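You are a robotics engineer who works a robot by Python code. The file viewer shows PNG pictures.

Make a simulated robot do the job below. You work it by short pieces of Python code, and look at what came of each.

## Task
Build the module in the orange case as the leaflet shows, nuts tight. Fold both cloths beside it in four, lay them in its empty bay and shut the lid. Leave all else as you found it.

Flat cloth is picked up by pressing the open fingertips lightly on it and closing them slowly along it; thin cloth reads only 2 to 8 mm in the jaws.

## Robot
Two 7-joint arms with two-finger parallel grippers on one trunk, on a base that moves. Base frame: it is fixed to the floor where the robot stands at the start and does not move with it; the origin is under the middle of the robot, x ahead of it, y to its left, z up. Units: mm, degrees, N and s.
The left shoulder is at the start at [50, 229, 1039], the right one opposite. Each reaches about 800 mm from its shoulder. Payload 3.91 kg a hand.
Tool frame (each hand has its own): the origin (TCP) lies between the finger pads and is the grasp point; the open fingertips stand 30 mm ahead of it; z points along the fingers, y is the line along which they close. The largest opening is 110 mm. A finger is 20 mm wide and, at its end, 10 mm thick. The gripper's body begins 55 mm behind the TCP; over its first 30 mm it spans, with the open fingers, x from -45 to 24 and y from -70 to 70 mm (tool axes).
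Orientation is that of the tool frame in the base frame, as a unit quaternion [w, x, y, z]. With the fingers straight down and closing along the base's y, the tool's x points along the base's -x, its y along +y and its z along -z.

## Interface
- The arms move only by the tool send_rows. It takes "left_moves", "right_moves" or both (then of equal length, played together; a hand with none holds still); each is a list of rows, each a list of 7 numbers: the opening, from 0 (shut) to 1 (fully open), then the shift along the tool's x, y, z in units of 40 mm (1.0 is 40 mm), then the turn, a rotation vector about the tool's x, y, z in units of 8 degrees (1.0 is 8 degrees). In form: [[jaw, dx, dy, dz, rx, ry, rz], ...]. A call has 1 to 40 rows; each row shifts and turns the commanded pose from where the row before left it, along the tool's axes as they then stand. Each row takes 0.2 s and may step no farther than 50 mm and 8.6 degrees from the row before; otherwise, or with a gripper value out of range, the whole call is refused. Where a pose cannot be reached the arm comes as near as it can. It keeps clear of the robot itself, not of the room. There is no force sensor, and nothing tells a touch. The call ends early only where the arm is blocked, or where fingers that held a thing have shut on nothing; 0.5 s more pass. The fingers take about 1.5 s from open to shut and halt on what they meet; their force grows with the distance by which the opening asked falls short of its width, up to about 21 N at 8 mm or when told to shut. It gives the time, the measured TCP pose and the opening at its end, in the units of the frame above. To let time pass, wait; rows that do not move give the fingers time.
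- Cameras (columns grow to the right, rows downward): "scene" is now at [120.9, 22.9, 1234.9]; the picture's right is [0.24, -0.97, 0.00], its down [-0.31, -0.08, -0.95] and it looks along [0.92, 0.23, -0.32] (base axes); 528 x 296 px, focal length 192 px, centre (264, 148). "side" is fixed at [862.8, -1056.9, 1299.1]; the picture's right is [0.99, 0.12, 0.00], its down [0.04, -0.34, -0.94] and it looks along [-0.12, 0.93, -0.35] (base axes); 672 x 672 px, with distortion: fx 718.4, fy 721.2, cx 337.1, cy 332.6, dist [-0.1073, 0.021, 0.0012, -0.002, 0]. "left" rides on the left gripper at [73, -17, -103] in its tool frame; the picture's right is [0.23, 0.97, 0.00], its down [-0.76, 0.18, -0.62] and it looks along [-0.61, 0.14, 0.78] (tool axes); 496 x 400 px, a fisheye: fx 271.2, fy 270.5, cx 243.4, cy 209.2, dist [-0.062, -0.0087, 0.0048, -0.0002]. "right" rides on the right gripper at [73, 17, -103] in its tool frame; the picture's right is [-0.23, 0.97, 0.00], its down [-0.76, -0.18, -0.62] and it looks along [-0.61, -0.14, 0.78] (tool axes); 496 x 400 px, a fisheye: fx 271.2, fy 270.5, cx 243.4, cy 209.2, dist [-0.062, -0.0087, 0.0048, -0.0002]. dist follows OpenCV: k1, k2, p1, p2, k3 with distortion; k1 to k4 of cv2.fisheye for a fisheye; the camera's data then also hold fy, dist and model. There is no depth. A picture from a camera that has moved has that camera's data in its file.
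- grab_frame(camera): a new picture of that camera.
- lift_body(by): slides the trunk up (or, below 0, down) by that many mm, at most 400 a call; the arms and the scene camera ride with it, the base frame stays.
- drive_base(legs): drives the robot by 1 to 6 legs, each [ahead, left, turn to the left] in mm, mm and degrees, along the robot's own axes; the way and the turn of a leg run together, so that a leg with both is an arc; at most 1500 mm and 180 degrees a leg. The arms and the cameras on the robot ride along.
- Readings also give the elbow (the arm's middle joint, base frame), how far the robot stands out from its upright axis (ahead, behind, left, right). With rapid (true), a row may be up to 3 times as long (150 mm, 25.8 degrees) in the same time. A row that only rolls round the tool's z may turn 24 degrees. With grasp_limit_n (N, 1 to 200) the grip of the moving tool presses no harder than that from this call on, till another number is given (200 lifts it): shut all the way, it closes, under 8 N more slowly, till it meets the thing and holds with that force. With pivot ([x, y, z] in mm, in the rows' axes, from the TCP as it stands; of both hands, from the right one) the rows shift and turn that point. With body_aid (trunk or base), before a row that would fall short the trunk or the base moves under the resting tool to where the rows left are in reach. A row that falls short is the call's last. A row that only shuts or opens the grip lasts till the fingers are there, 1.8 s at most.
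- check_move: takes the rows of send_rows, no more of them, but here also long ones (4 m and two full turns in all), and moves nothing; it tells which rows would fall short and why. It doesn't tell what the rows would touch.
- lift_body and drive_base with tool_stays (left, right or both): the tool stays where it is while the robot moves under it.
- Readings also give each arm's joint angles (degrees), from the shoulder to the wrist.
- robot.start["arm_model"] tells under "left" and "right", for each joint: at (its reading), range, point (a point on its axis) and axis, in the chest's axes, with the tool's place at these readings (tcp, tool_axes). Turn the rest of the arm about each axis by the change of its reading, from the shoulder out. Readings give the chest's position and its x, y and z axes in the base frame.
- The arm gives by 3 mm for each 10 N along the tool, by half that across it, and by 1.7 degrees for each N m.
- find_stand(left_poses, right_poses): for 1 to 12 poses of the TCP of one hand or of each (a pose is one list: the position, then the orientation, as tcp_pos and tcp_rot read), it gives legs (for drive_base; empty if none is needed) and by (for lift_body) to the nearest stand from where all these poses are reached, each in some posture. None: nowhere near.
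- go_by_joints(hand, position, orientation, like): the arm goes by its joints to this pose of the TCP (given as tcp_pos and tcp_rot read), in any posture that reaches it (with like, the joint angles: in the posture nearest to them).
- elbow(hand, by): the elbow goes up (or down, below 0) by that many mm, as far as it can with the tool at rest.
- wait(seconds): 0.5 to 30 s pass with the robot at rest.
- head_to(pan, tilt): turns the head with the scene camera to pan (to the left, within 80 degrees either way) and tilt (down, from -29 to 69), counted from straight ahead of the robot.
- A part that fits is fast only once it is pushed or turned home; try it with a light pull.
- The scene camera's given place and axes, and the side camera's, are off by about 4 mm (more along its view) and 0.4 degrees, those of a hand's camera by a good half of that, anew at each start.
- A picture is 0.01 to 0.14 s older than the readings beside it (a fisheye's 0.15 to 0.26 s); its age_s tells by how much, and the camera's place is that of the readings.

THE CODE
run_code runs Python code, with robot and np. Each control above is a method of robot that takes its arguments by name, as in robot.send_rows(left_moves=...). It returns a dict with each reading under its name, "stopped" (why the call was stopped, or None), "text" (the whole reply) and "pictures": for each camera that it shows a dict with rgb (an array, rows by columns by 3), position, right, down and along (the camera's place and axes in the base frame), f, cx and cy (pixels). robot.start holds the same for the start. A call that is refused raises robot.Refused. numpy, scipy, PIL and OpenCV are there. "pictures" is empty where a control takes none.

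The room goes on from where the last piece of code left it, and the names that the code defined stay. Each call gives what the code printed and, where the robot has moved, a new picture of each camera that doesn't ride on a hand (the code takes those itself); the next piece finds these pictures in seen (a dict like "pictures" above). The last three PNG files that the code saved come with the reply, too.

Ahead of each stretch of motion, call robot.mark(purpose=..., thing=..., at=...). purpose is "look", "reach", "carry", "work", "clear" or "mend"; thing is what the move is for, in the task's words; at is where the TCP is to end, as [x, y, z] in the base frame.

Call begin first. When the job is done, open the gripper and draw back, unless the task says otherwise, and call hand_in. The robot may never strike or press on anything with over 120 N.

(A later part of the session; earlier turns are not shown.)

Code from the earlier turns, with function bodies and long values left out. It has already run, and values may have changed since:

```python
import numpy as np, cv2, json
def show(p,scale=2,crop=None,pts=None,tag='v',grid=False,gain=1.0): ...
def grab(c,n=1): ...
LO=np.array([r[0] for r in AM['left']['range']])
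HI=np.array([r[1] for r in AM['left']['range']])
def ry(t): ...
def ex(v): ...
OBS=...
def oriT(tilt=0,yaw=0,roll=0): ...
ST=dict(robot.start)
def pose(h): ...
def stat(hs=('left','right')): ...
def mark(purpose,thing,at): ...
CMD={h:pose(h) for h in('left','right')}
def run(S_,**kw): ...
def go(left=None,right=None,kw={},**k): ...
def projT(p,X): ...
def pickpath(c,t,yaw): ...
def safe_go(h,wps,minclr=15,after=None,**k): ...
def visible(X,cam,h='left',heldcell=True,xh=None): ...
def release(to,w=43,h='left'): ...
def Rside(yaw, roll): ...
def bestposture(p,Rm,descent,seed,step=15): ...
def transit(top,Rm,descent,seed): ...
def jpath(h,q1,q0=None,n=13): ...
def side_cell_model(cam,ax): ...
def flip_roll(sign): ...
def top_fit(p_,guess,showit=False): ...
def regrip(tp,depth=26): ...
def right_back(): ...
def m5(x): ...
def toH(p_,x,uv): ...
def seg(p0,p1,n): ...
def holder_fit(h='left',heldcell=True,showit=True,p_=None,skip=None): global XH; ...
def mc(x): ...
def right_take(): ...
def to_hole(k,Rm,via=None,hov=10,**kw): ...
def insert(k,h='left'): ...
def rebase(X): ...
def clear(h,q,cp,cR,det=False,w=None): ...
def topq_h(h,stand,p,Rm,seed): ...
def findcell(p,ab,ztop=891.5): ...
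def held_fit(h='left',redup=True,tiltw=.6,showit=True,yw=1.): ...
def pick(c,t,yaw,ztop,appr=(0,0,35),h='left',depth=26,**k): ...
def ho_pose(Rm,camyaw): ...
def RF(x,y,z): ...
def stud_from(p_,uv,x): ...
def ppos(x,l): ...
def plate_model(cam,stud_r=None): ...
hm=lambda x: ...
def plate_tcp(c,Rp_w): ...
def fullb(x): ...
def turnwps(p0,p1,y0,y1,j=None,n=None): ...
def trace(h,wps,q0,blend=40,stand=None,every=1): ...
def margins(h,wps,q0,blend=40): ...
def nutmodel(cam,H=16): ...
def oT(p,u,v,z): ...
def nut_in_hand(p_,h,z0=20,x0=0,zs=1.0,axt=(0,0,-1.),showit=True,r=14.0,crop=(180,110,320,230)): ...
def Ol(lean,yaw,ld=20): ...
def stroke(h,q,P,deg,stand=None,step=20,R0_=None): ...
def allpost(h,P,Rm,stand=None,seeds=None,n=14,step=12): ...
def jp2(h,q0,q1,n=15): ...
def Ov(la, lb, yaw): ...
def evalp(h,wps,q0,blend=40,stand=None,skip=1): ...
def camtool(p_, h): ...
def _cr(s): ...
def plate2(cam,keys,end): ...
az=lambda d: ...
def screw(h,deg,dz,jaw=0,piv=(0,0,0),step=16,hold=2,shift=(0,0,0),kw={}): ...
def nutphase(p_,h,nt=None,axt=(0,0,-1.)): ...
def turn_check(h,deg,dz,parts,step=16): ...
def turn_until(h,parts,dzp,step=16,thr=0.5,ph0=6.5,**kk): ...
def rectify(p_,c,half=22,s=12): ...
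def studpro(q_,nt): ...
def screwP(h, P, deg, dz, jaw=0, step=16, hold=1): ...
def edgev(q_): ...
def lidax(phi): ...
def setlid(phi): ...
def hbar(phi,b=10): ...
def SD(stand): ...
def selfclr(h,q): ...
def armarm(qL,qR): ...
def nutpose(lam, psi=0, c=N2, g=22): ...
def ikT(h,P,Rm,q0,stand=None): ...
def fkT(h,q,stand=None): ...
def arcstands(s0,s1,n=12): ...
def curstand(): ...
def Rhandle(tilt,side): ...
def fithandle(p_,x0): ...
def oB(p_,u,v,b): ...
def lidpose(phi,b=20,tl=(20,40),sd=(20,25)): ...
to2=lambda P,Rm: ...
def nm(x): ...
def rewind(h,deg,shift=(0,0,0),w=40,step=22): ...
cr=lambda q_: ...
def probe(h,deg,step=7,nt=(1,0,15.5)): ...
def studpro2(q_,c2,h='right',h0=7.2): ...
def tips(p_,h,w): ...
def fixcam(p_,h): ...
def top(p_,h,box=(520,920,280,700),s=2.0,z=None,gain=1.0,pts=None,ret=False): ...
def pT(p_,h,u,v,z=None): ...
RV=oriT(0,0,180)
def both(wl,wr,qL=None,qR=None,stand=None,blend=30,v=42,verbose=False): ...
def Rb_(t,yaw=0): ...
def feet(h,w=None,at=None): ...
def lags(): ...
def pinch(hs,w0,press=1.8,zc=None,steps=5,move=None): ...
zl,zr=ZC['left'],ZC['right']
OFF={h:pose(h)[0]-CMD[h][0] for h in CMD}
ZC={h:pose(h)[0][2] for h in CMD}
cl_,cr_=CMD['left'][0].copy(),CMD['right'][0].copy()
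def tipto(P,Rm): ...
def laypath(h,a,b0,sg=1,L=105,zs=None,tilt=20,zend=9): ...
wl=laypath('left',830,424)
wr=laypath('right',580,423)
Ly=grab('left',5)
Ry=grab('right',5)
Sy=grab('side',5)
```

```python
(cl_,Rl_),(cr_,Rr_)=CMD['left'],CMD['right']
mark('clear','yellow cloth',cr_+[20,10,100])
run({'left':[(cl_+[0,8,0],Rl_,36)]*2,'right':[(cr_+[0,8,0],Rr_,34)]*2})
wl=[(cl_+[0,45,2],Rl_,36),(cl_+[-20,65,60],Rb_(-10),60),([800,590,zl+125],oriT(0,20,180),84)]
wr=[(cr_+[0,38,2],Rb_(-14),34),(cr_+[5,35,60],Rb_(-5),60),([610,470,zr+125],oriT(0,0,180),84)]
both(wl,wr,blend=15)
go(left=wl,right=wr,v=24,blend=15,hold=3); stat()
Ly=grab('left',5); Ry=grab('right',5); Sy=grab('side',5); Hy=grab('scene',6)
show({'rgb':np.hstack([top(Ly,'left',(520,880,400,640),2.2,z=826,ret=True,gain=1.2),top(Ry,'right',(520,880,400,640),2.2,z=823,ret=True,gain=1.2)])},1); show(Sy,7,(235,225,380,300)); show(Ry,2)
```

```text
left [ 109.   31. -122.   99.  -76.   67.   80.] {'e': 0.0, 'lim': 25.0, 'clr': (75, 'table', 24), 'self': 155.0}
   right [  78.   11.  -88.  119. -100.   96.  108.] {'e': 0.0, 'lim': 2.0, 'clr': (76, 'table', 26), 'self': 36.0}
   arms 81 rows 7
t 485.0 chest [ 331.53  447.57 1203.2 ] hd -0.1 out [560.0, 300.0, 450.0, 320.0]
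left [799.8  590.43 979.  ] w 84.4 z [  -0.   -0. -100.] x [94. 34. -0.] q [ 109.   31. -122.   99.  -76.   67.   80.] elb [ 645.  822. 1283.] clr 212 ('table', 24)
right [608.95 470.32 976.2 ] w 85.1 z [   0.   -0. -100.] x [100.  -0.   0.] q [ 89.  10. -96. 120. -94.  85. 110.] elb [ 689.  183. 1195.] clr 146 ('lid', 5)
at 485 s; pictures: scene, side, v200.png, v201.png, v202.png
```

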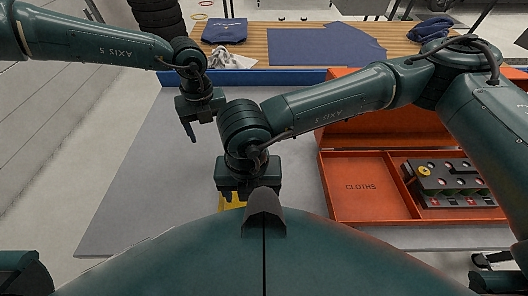

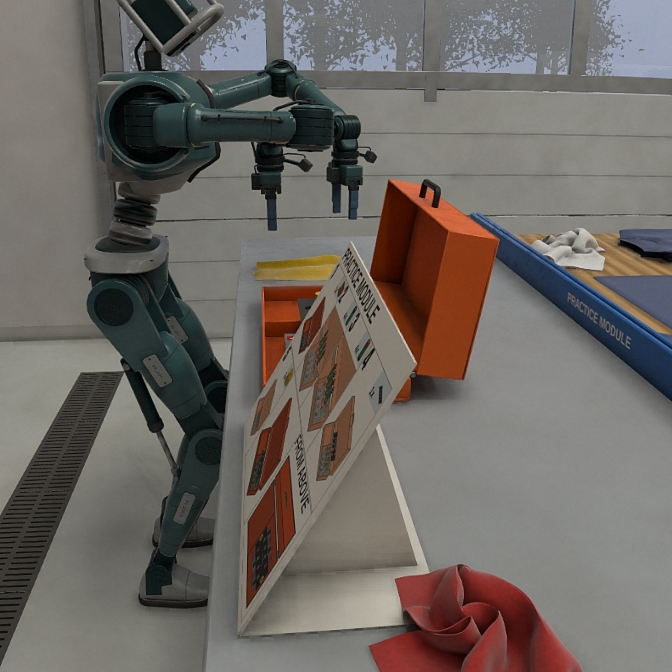

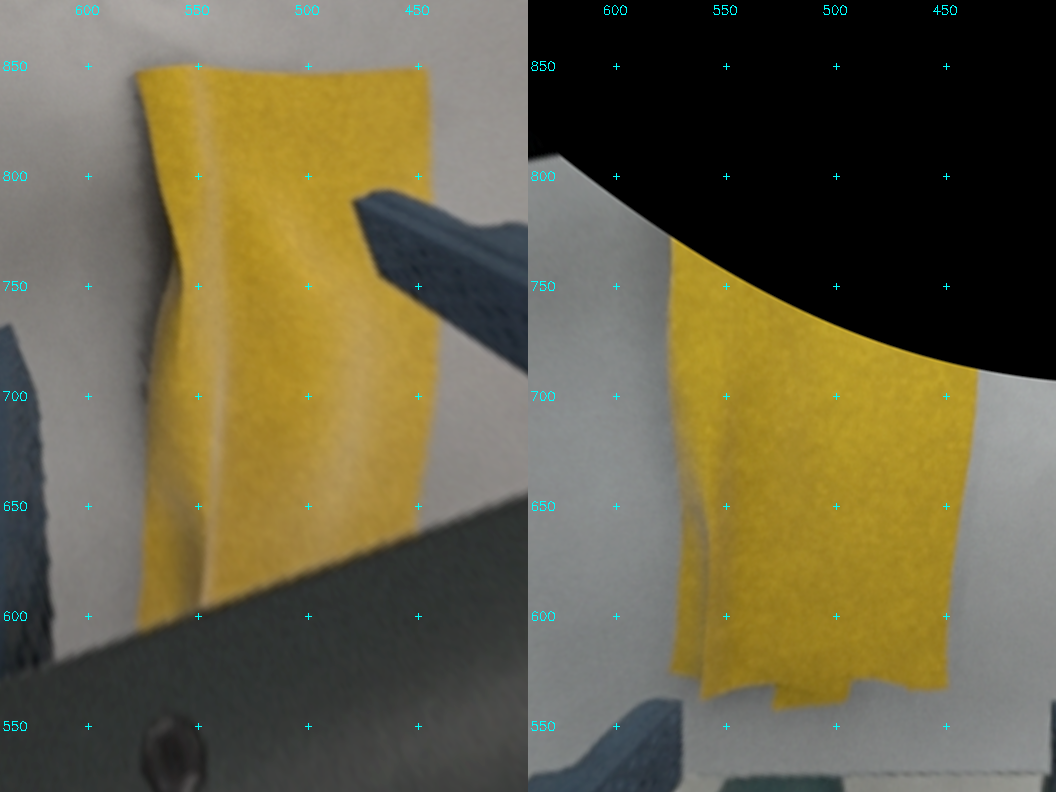

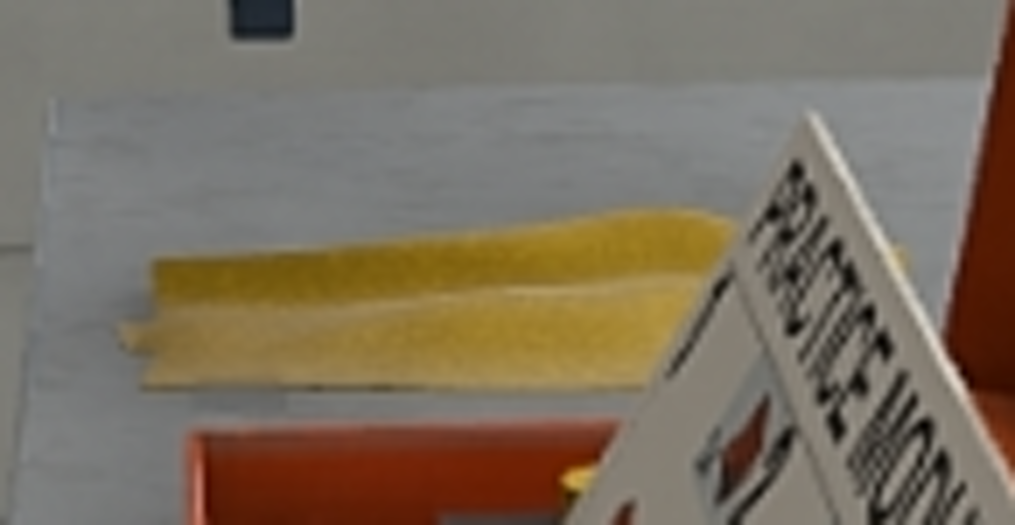

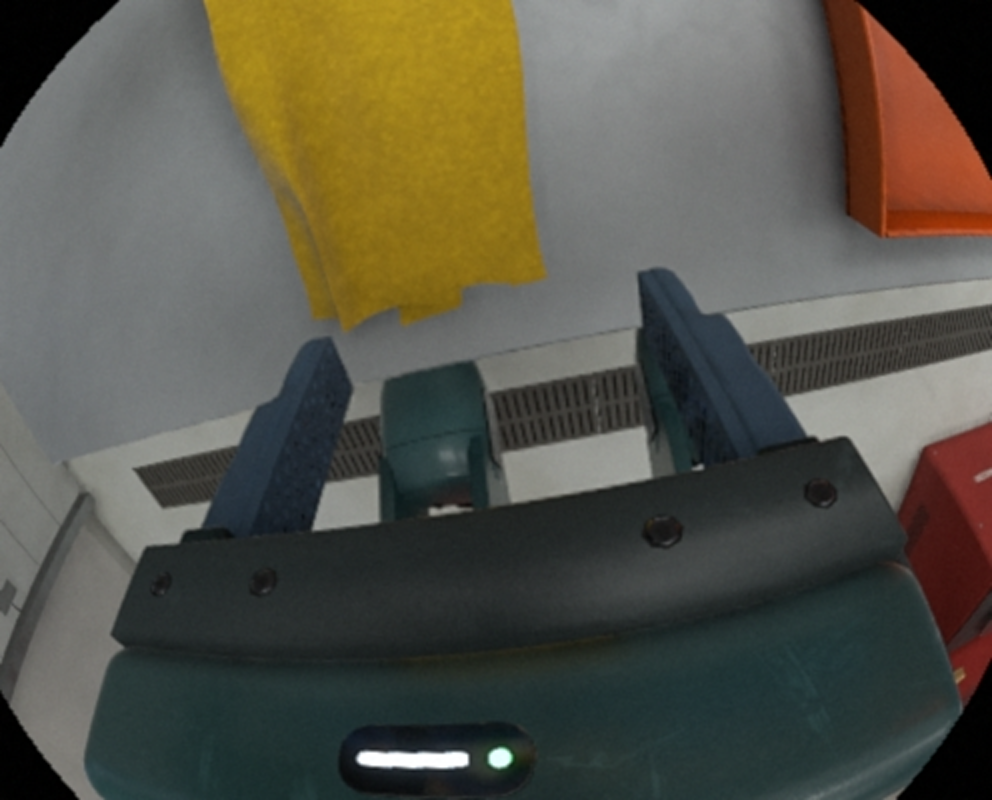

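```python
mark('mend','yellow cloth',[595,572,zr])
go(left=[([822,574,zl+40],RV,52),([822,573,zl+2],RV,52)],right=[([595,572,zr+45],RV,52),([592,572,zr+3],RV,52)],v=24,blend=20,hold=1); print(lags())
ZC2={'left':max(pose('left')[0][2],zl+2.5),'right':max(pose('right')[0][2],zr+2.5)}
pinch(['left','right'],52,press=1.2,zc=ZC2,steps=10,move={'left':[0,-25,0],'right':[0,-25,0]})
Ly=grab('left',5); Ry=grab('right',5); show(Ly,2); show(Ry,2)
```

```text
{'left': array([ 0.4, -0.4,  0.1]), 'right': array([-0.8,  0.6, -0.1])}
{'left': 13.9, 'right': 2.5} {'left': array([0.7, 0.4, 0.2]), 'right': array([-0.8,  0.1,  0.3])} None
at 489 s; pictures: scene, side, v203.png, v204.png
```

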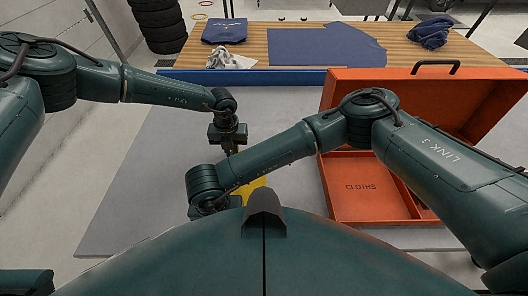

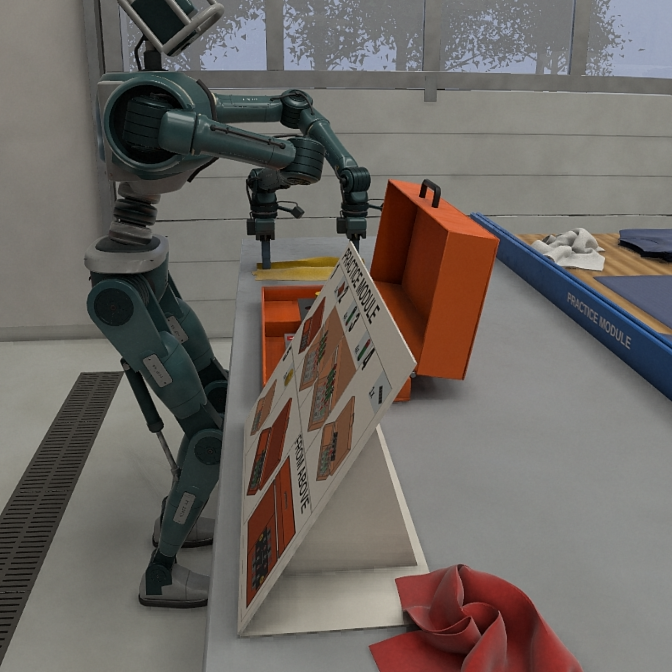

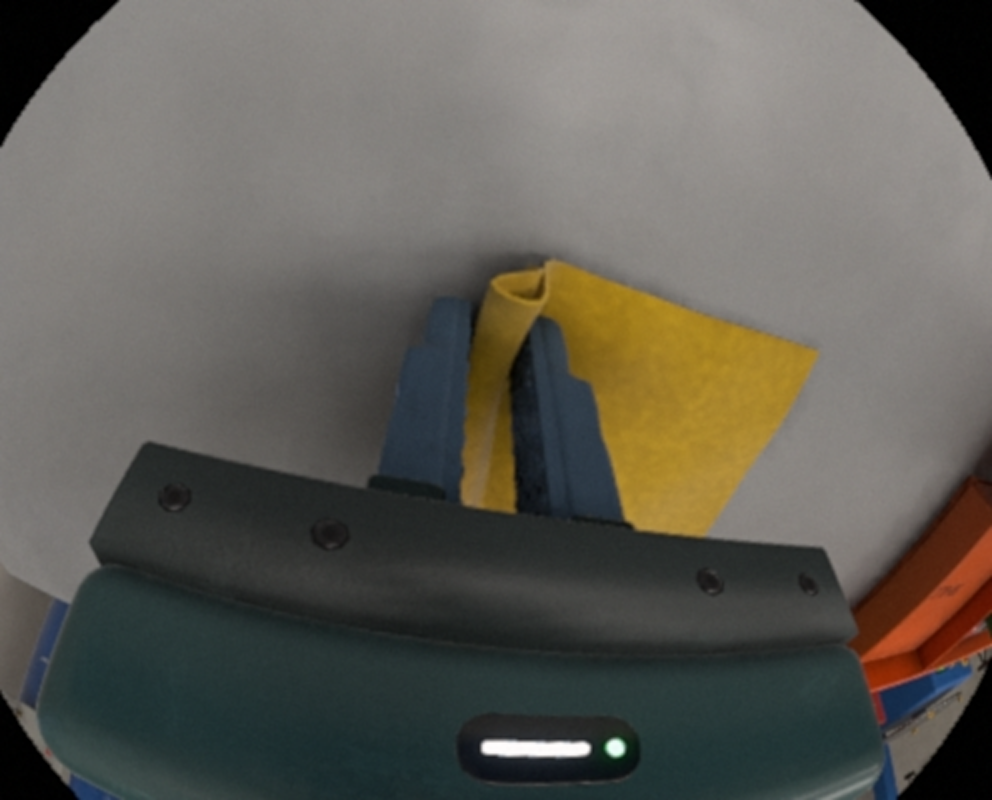

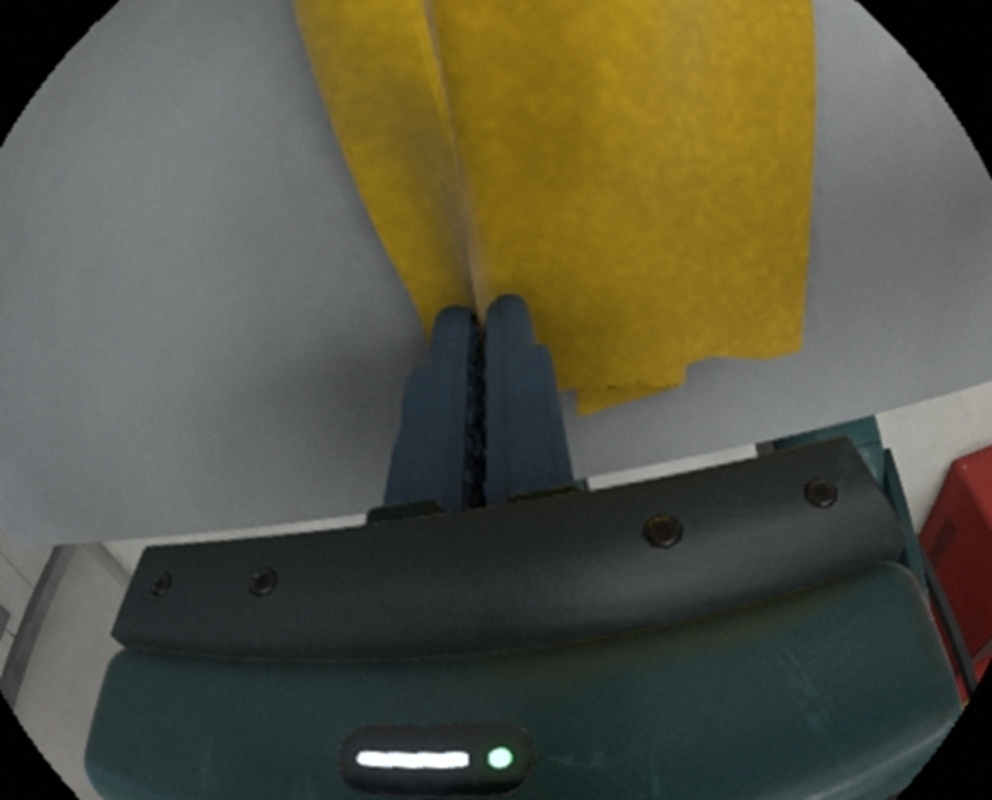

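```python
cl_,cr_=CMD['left'][0].copy(),CMD['right'][0].copy()
go(left=[(cl_+[0,-45,85],RV,0),([823,400,zl+135],RV,0)],right=[(cr_+[0,-45,85],RV,0),([591,399,zr+135],RV,0)],v=24,blend=30,hold=4)
print(ST['left_width'],ST['right_width'])
Ly=grab('left',5); Ry=grab('right',5); Sy=grab('side',5); show(Ly,3,(130,40,370,260)); show(Ry,2); show(Sy,5,(220,190,400,310),grid=10)
for z in(820,830,840,850): print(z,projT(Sy,[570,400,z])[0])
print(projT(Sy,pose('right')[0]-[0,0,30]))
```

```text
13.9 2.5
820 [252.21 286.05]
830 [252.04 281.92]
840 [251.87 277.77]
850 [251.7  273.61]
[[258.99 228.13]]
at 493 s; pictures: scene, side, v205.png, v206.png, v207.png
```

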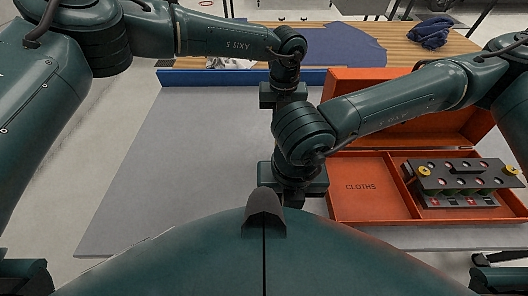

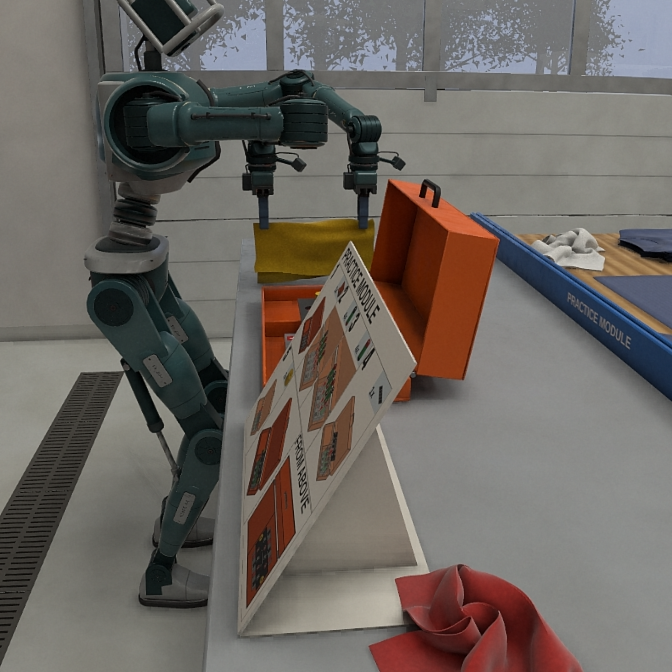

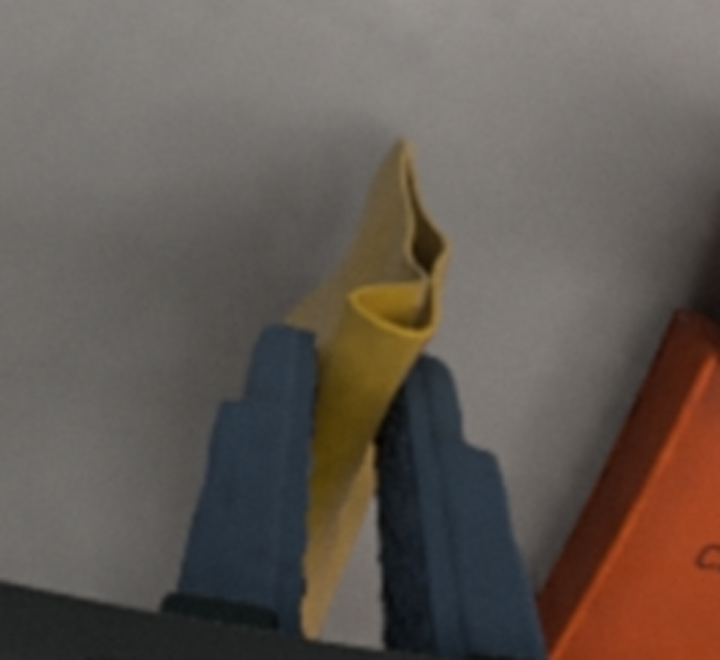

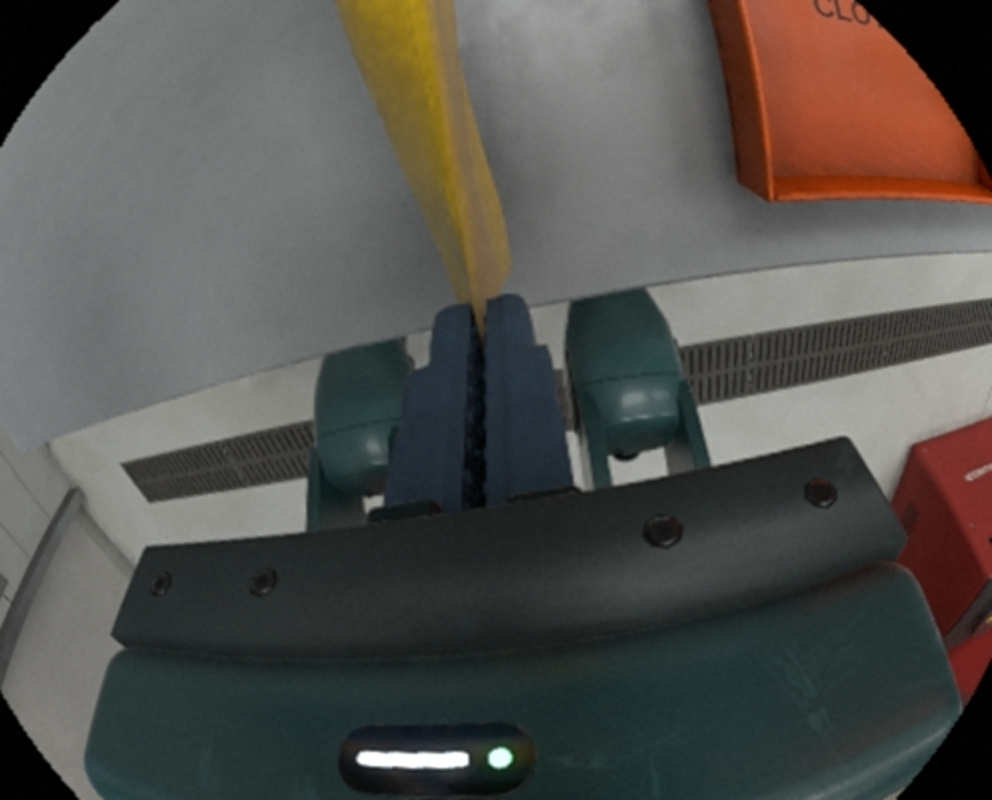

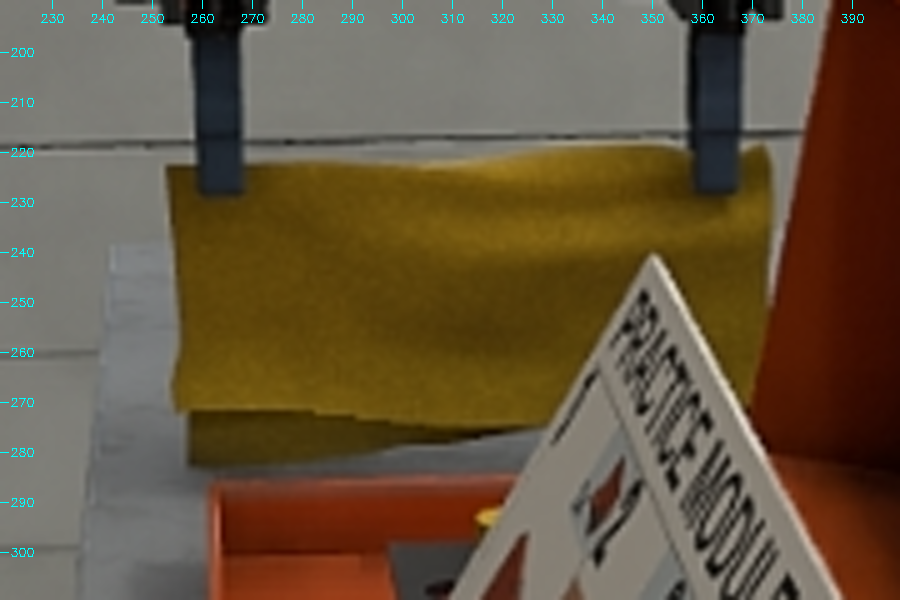

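```python
def laypath2(h,a,b0,pts,sg=1,zs=None):
    zs=ZC[h]-30 if zs is None else zs
    return [(tipto([a,b0+sg*db,zs+dz],Rb_(-sg*t)),Rb_(-sg*t),0) for db,dz,t in pts]
pts=((20,112,2),(75,92,6),(122,58,12),(158,9,18))
wl=laypath2('left',823,400,pts); wr=laypath2('right',591,399,pts)
both(wl,wr)
mark('work','yellow cloth',wr[-1][0])
go(left=wl,right=wr,v=16,blend=25,hold=2); print(ST['left_width'],ST['right_width'],lags())
Ly=grab('left',5); Ry=grab('right',5); Sy=grab('side',5); show(Ly,2); show(Ry,2); show(Sy,7,(235,225,380,300))
```

```text
left [  87.   33. -115.   87.  -77.   49.   46.] {'e': 0.0, 'lim': 26.0, 'clr': (77, 'table', 20), 'self': 100.0}
   right [  77.  -21. -111.   82.  -95.   90.  106.] {'e': 0.0, 'lim': 2.0, 'clr': (74, 'table', 26), 'self': 43.0}
   arms 88 rows 7
13.9 2.5 {'left': array([ 1.1,  0.2, -0.3]), 'right': array([-0.9,  0. , -0.8])}
at 496 s; pictures: scene, side, v208.png, v209.png, v210.png
```

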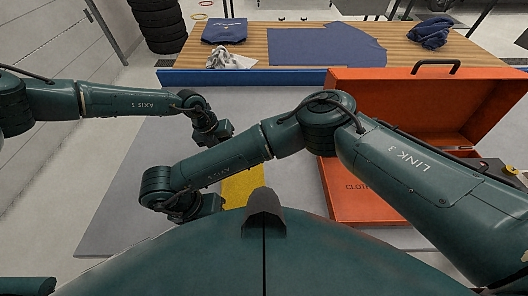

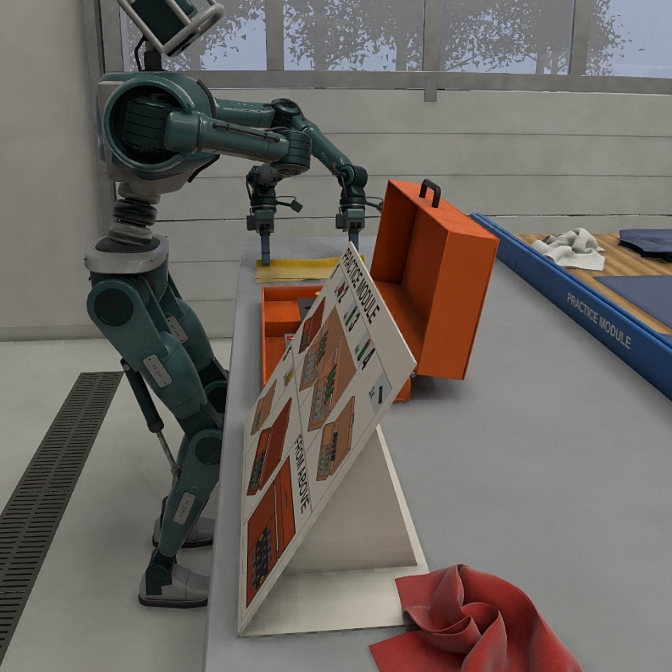

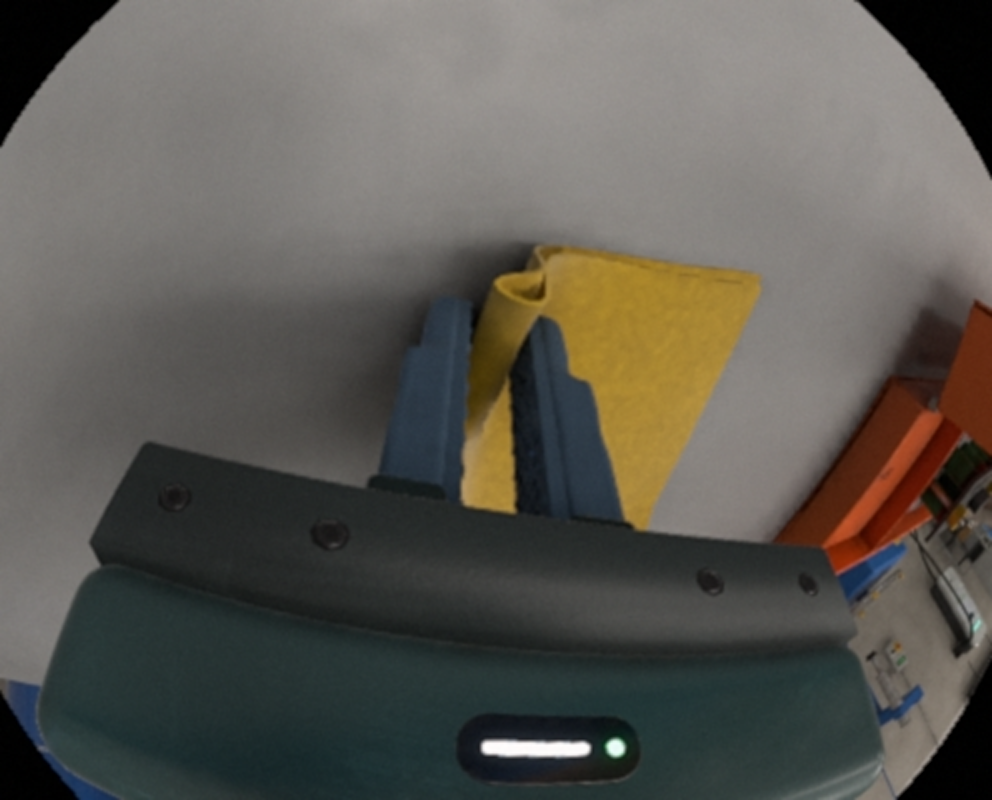

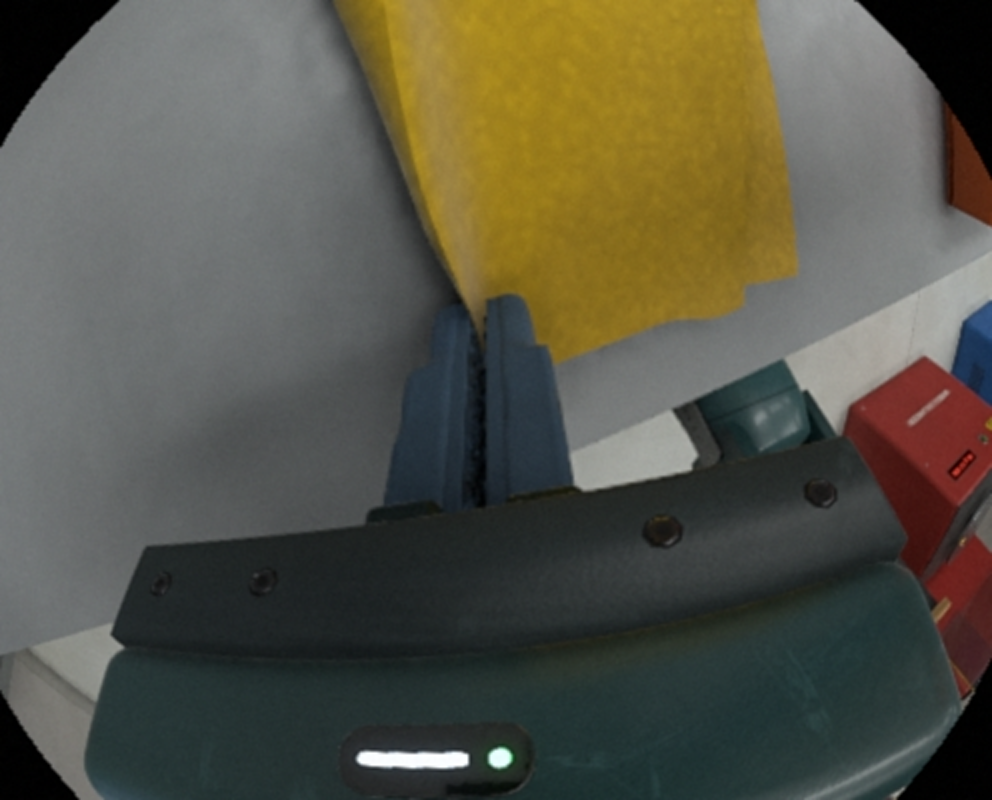

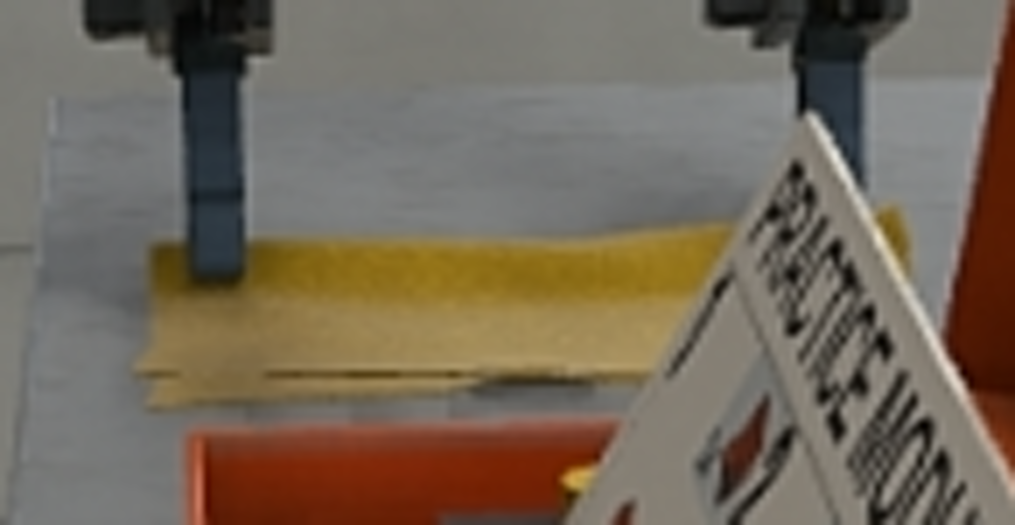

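```python
def RS(h,toe=11,lean=3,tilt=0):  # side-by-side pose: cameras outward; tilt>0: fingers lean toward +a
    s=1 if h=='left' else -1
    return ry(np.radians(-tilt))@ex(np.radians([-s*lean,0,0]))@oriT(0,s*(90-toe),180)
def side(h,a,bc,z,half=53,**k):
    s=1 if h=='left' else -1; Rm=RS(h,**k); d=np.array([11,0,3.4]) if h=='left' else np.zeros(3)
    return tipto(np.array([a,bc+s*half,z])+d,Rm),Rm
(cl_,Rl_),(cr_,Rr_)=CMD['left'],CMD['right']
wl=[(cl_+[0,40,2],Rl_,36),(cl_+[-15,60,65],Rb_(-8,8),60),([760,620,zl+110],oriT(0,45,180),80),side('left',705,512,822+75,half=62)+(90,)]
wr=[(cr_+[0,32,2],Rb_(-12),34),(cr_+[0,5,65],Rb_(-3,-8),60),([640,450,zr+110],oriT(0,-42,180),80),side('right',705,512,822+75,half=62)+(90,)]
q1,q2=both(wl,wr,blend=20)
q1,q2=both([side('left',705,512,825),side('left',705,512,960)],[side('right',705,512,825),side('right',705,512,960)],q1,q2)
for st in((330,160,0,1203),(290,160,0,1203),(260,160,0,1203)):
    print(st); P_=[(560,975,0),(580,945,-3),(640,925,-7),(690,890,-12),(722,840,-16),(755,842,-16),(750,920,-8)]
    a,b=both([side('left',705+st[0]-330,160,975)],[side('right',705+st[0]-330,160,975)],q1,q2,stand=st)
    both([side('left',x,160,z,tilt=t) for x,z,t in P_],[side('right',x,160,z,tilt=t) for x,z,t in P_],a,b,stand=st)
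```

```text
left [ 106.   35. -125.  116.  -89.   59.  156.] {'e': 0.0, 'lim': 16.0, 'clr': (77, 'table', 24), 'self': 162.0}
   right [  76.   18.  -91.  106. -104.   85.  167.] {'e': 0.0, 'lim': 2.0, 'clr': (79, 'table', 22), 'self': 40.0}
   arms 30 rows 13
   left [ 113.   36. -120.  118.  -80.   65.  154.] {'e': 0.0, 'lim': 13.0, 'clr': (107, 'table', 24), 'self': 157.0}
   right [ 82.  17. -86. 106. -97.  91. 168.] {'e': 0.0, 'lim': 4.0, 'clr': (104, 'table', 24), 'self': 123.0}
   arms 15 rows 6
(330, 160, 0, 1203)
   left [ 112.   24. -115.  112.  -76.   66.  160.] {'e': 0.0, 'lim': 12.0, 'clr': (76, 'lid', 26), 'self': 139.0}
   right [ 83.  29. -84. 114. -94.  92. 164.] {'e': 0.0, 'lim': 5.0, 'clr': (82, 'leaf', 5), 'self': 135.0}
   arms 15 rows 3
   left [ 116.    9. -137.   93.  -49.   52.  134.] {'e': 0.0, 'lim': 2.0, 'clr': (-14, 'lid', 27), 'self': 61.0}
   right [  59.   20.  -62.   96. -110.  108.  146.] {'e': 37.6, 'lim': 2.0, 'clr': (-4, 'lid', 27), 'self': 71.0}
   arms 15 rows 13
(290, 160, 0, 1203)
   left [ 112.   24. -115.  112.  -76.   66.  160.] {'e': 0.0, 'lim': 12.0, 'clr': (115, 'lid', 26), 'self': 139.0}
   right [ 83.  29. -84. 114. -94.  92. 164.] {'e': 0.0, 'lim': 5.0, 'clr': (94, 'studL', 'finger'), 'self': 135.0}
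   arms 15 rows 3
   left [ 109.   11. -131.   83.  -53.   61.  131.] {'e': 0.0, 'lim': 2.0, 'clr': (-14, 'lid', 27), 'self': 92.0}
   right [  63.   17.  -63.   86. -110.  106.  140.] {'e': 20.0, 'lim': 2.0, 'clr': (-3, 'lid', 27), 'self': 103.0}
   arms 15 rows 12
(260, 160, 0, 1203)
   left [ 112.   24. -115.  112.  -76.   66.  160.] {'e': 0.0, 'lim': 12.0, 'clr': (144, 'lid', 26), 'self': 139.0}
   right [ 83.  29. -84. 114. -94.  92. 164.] {'e': 0.0, 'lim': 5.0, 'clr': (97, 'studL', 'finger'), 'self': 135.0}
   arms 15 rows 3
   left [ 100.   13. -118.   74.  -64.   71.  131.] {'e': 0.0, 'lim': 2.0, 'clr': (-14, 'lid', 27), 'self': 115.0}
   right [  66.   15.  -65.   77. -108.  103.  135.] {'e': 3.3, 'lim': 2.0, 'clr': (-4, 'lid', 27), 'self': 107.0}
   arms 15 rows 11
at 496 s; pictures: none, as the robot has not moved
```

```python
import time
stat(); print(LO,HI)
print(OBS.keys() if isinstance(OBS,dict) else OBS)
wl2=[wl[0],wl[1],(np.array([740,740,1000.]),oriT(0,15,180),70)]
for yaw in(-90,90):
    Rm=oriT(0,yaw,180); print('yaw',yaw)
    wr2=[wr[0],wr[1],(np.array([650,530,955.]),oriT(0,yaw/2,180),80),(np.array([705,512,925.]),Rm,84)]
    qL,qR=both(wl2,wr2)
    qL,qR=both(None,[(np.array([705,512,853.]),Rm,84)],qL,qR)
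    qL,qR=both(None,[(np.array([705,512,1040.]),Rm,0),(np.array([700,300,1060.]),oriT(0,yaw/2,180),0),(np.array([700,75,1030.]),RV,0)],qL,qR)
    qL,qR=both(None,laypath2('right',700,70,((0,135,0),(20,112,3),(75,92,9),(122,58,15),(158,14,18)),zs=828),qL,qR)
p=grab('scene',2); top(p,'right',box=(520,920,0,700),s=1.6)
p=grab('side',2); show(p,2,crop=(130,200,470,480))
```

```text
t 496.1 chest [ 331.5   447.47 1202.9 ] hd -0.1 out [590.0, 300.0, 460.0, 300.0]
left [823.29 567.8  862.  ] w 13.9 z [ -0. -31. -95.] x [100.   0.  -0.] q [  87.   33. -115.   86.  -77.   49.   46.] elb [ 651.  831. 1180.] clr 76 ('table', 24)
right [590.11 566.22 858.4 ] w 2.5 z [ -0. -31. -95.] x [100.   0.  -0.] q [  77.  -21. -111.   82.  -96.   90.  106.] elb [ 655.  345. 1131.] clr 73 ('table', 22)
[ -66.  -23. -147.    2. -164. -115. -172.] [170. 147. 147. 144. 164. 115. 172.]
dict_keys(['table', 'board', 'case', 'lid', 'leaf', 'handle', 'studL', 'studR', 'plate'])
yaw -90
   left [ 116.   62. -124.  114.  -83.   76.   63.] {'e': 0.0, 'lim': 23.0, 'clr': (77, 'table', 24), 'self': 164.0}
   right [  55.    1.  -69.   94. -126.  109.  170.] {'e': 0.0, 'lim': 2.0, 'clr': (79, 'table', 22), 'self': 40.0}
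   arms 81 rows 14
   left [ 116.   62. -124.  114.  -83.   76.   63.] {'e': 0.0, 'lim': 23.0, 'clr': (233, 'table', 20), 'self': 202.0}
   right [  50.    2.  -74.   88. -131.  100.  167.] {'e': 0.0, 'lim': 3.0, 'clr': (86, 'table', 20), 'self': 70.0}
   arms 132 rows 3
   left [ 116.   62. -124.  114.  -83.   76.   63.] {'e': 0.0, 'lim': 23.0, 'clr': (233, 'table', 20), 'self': 202.0}
   right [ 60.  80. -53. 118. -92.  98.  36.] {'e': 20.6, 'lim': 2.0, 'clr': (69, 'lid', 38), 'self': 72.0}
   arms 124 rows 17
   left [ 116.   62. -124.  114.  -83.   76.   63.] {'e': 0.0, 'lim': 23.0, 'clr': (233, 'table', 20), 'self': 202.0}
   right [  52.   42.  -75.  115. -127.  107.   67.] {'e': 0.0, 'lim': 8.0, 'clr': (33, 'lid', 38), 'self': 166.0}
   arms 286 rows 8
yaw 90
   left [ 116.   62. -124.  114.  -83.   76.   63.] {'e': 0.0, 'lim': 23.0, 'clr': (76, 'table', 24), 'self': 163.0}
   right [  84.    4. -100.   94.  -97.   80.    1.] {'e': 0.0, 'lim': 2.0, 'clr': (79, 'table', 22), 'self': 40.0}
   arms 45 rows 16
   left [ 116.   62. -124.  114.  -83.   76.   63.] {'e': 0.0, 'lim': 23.0, 'clr': (233, 'table', 20), 'self': 202.0}
   right [  77.    2. -105.   88. -103.   74.   -1.] {'e': 0.0, 'lim': 25.0, 'clr': (86, 'table', 22), 'self': 96.0}
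   arms 78 rows 3
   left [ 116.   62. -124.  114.  -83.   76.   63.] {'e': 0.0, 'lim': 23.0, 'clr': (233, 'table', 20), 'self': 202.0}
   right [ 95.  81. -92. 118. -88.  92.  36.] {'e': 0.0, 'lim': 20.0, 'clr': (69, 'lid', 36), 'self': 99.0}
   arms 76 rows 17
   left [ 116.   62. -124.  114.  -83.   76.   63.] {'e': 0.0, 'lim': 23.0, 'clr': (233, 'table', 20), 'self': 202.0}
   right [  78.   42. -106.  115. -113.   90.   77.] {'e': 0.0, 'lim': 21.0, 'clr': (33, 'lid', 38), 'self': 174.0}
   arms 286 rows 8
at 496 s; pictures: v211.png, v212.png
```

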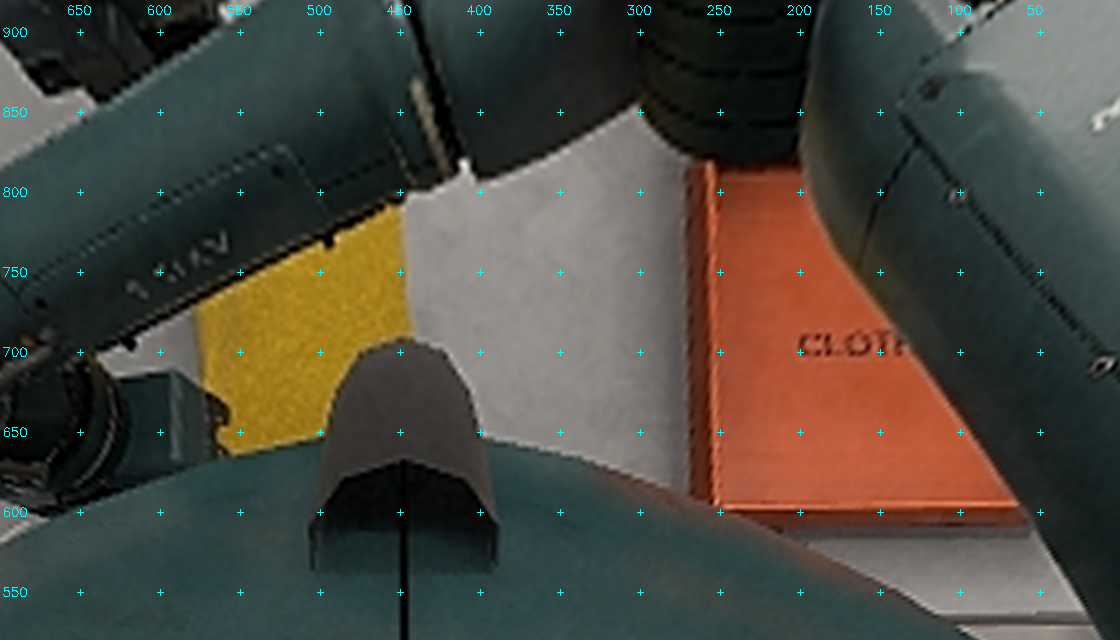

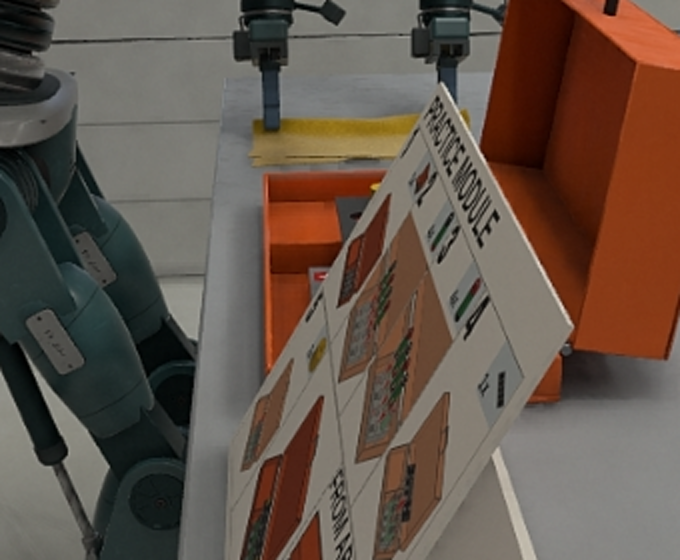

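```python
R90=oriT(0,90,180)
wl2=[wl[0],wl[1],(np.array([730,790,1000.]),oriT(0,10,180),70)]
wr2=[wr[0],wr[1],(np.array([640,545,955.]),oriT(0,40,180),80),(np.array([705,512,935.]),R90,84)]
both(wl2,wr2)
mark('clear','yellow cloth',wr2[1][0])
rel={h:[(CMD[h][0]+np.array([0,4,0.]),CMD[h][1],22),(CMD[h][0]+np.array([0,8,0.]),CMD[h][1],w)] for h,w in(('left',36),('right',34))}
r=run(rel); print(r.get('stopped'),ST['left_width'],ST['right_width'])
mark('reach','yellow cloth',wr2[-1][0])
r=go(left=wl2,right=wr2,v=36,blend=25); print(r.get('stopped')); stat()
pr=grab('right',3); show(pr,2); top(pr,'right',box=(520,900,380,660),s=2.2)
p=grab('side',2); show(p,4,crop=(230,200,400,320))
```

```text
left [ 117.   71. -125.  114.  -85.   79.   50.] {'e': 0.0, 'lim': 22.0, 'clr': (77, 'table', 24), 'self': 164.0}
   right [ 85.   4. -99.  94. -96.  81.   1.] {'e': 0.0, 'lim': 2.0, 'clr': (79, 'table', 22), 'self': 40.0}
   arms 52 rows 16
right off by [-1.2   0.53 -1.03] 0.3 deg
None 35.8 33.5
None
t 500.8 chest [ 331.72  447.52 1202.  ] hd -0.1 out [490.0, 300.0, 590.0, 300.0]
left [729.83 790.87 999.6 ] w 68.9 z [   0.   -1. -100.] x [98. 18.  0.] q [ 115.   72. -122.  114.  -86.   80.   50.] elb [ 490.  966. 1240.] clr 232 ('table', 24)
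right [704.77 511.94 934.1 ] w 84.1 z [  -0.    0. -100.] x [  0. 100.   0.] q [  87.    4. -101.   94.  -94.   79.    1.] elb [ 690.  216. 1181.] clr 134 ('lid', 7)
at 501 s; pictures: scene, side, v213.png, v214.png, v215.png
```

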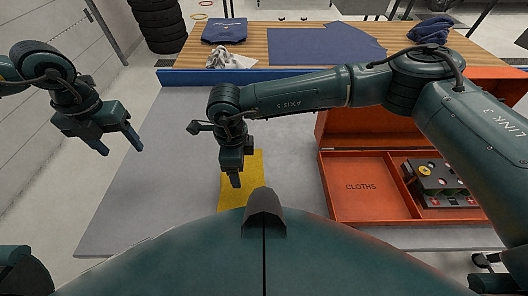

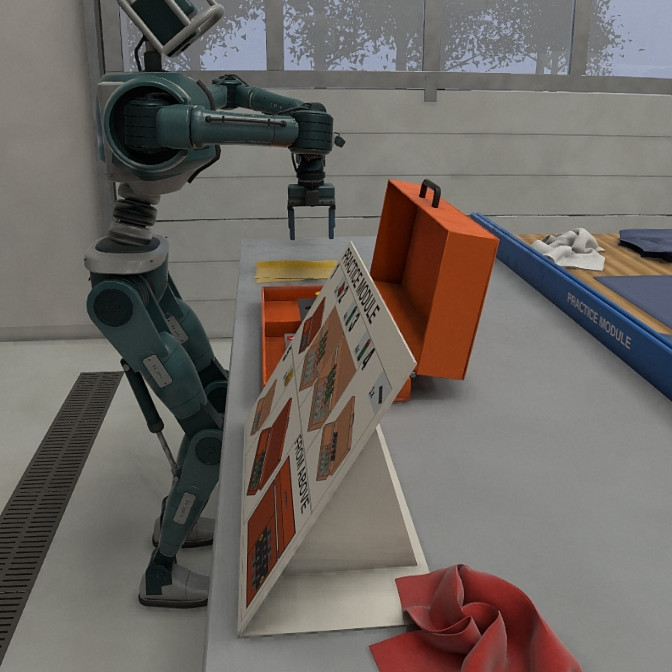

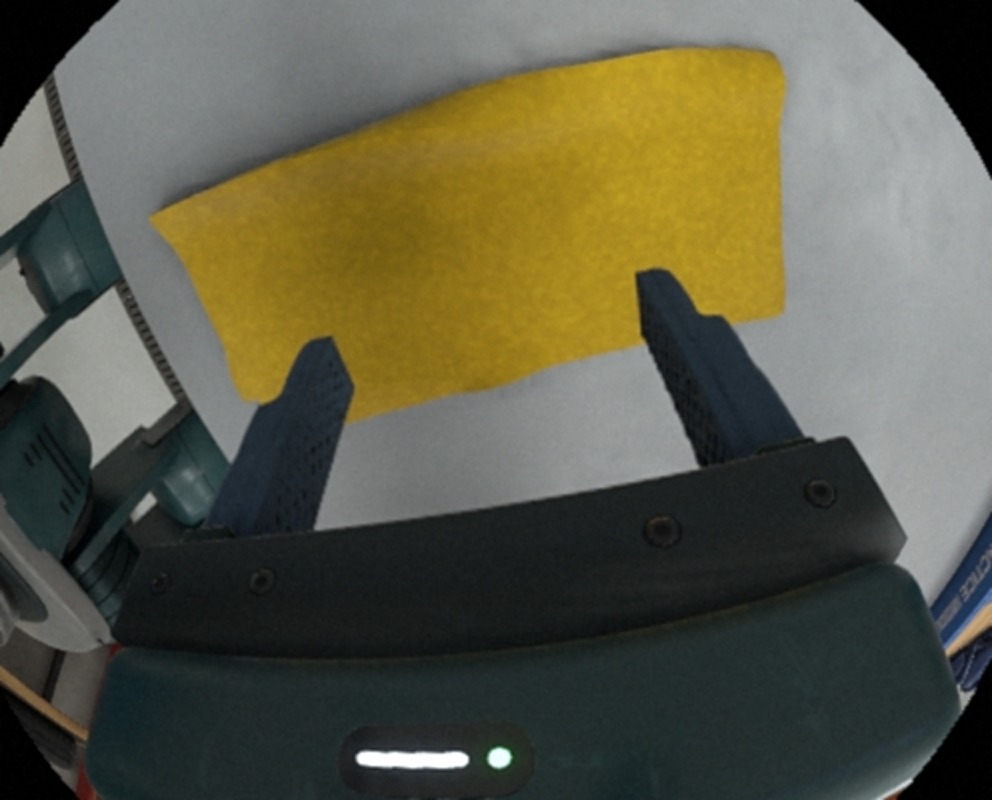

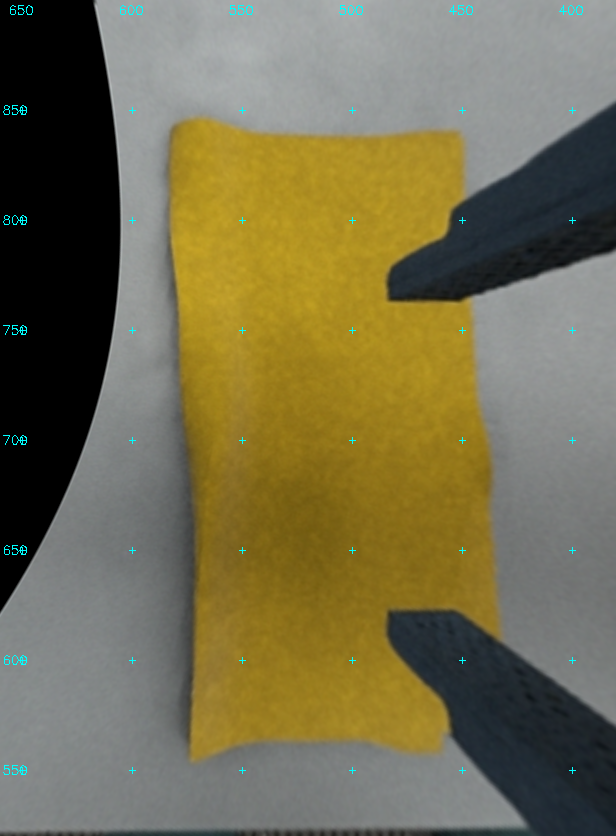

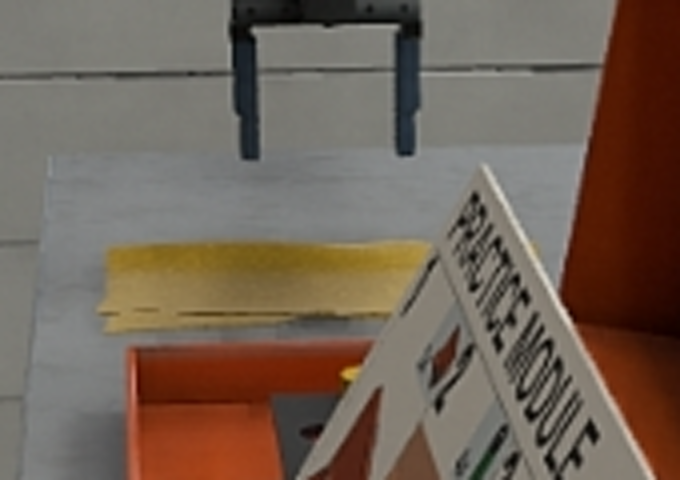

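```python
R93=oriT(0,93,180)
mark('reach','yellow cloth',[700.5,506,852])
r=go(right=[(np.array([700.5,506,875.]),R93,84),(np.array([700.5,506,ZC['right']+0.5]),R93,84)],v=22,blend=10)
print(r.get('stopped'),OFF,lags(),pose('right')[0])
pr=grab('right',3); show(pr,2)
p=grab('side',2); show(p,4,crop=(230,200,400,320))
```

```text
None {'left': array([-0.77,  0.38, -0.5 ]), 'right': array([-0.02, -0.08, -0.1 ])} {'left': array([0.1, 0.3, 0. ]), 'right': array([-0.8,  0.3, -0.5])} [699.69 506.21 851.7 ]
at 502 s; pictures: scene, side, v216.png, v217.png
```

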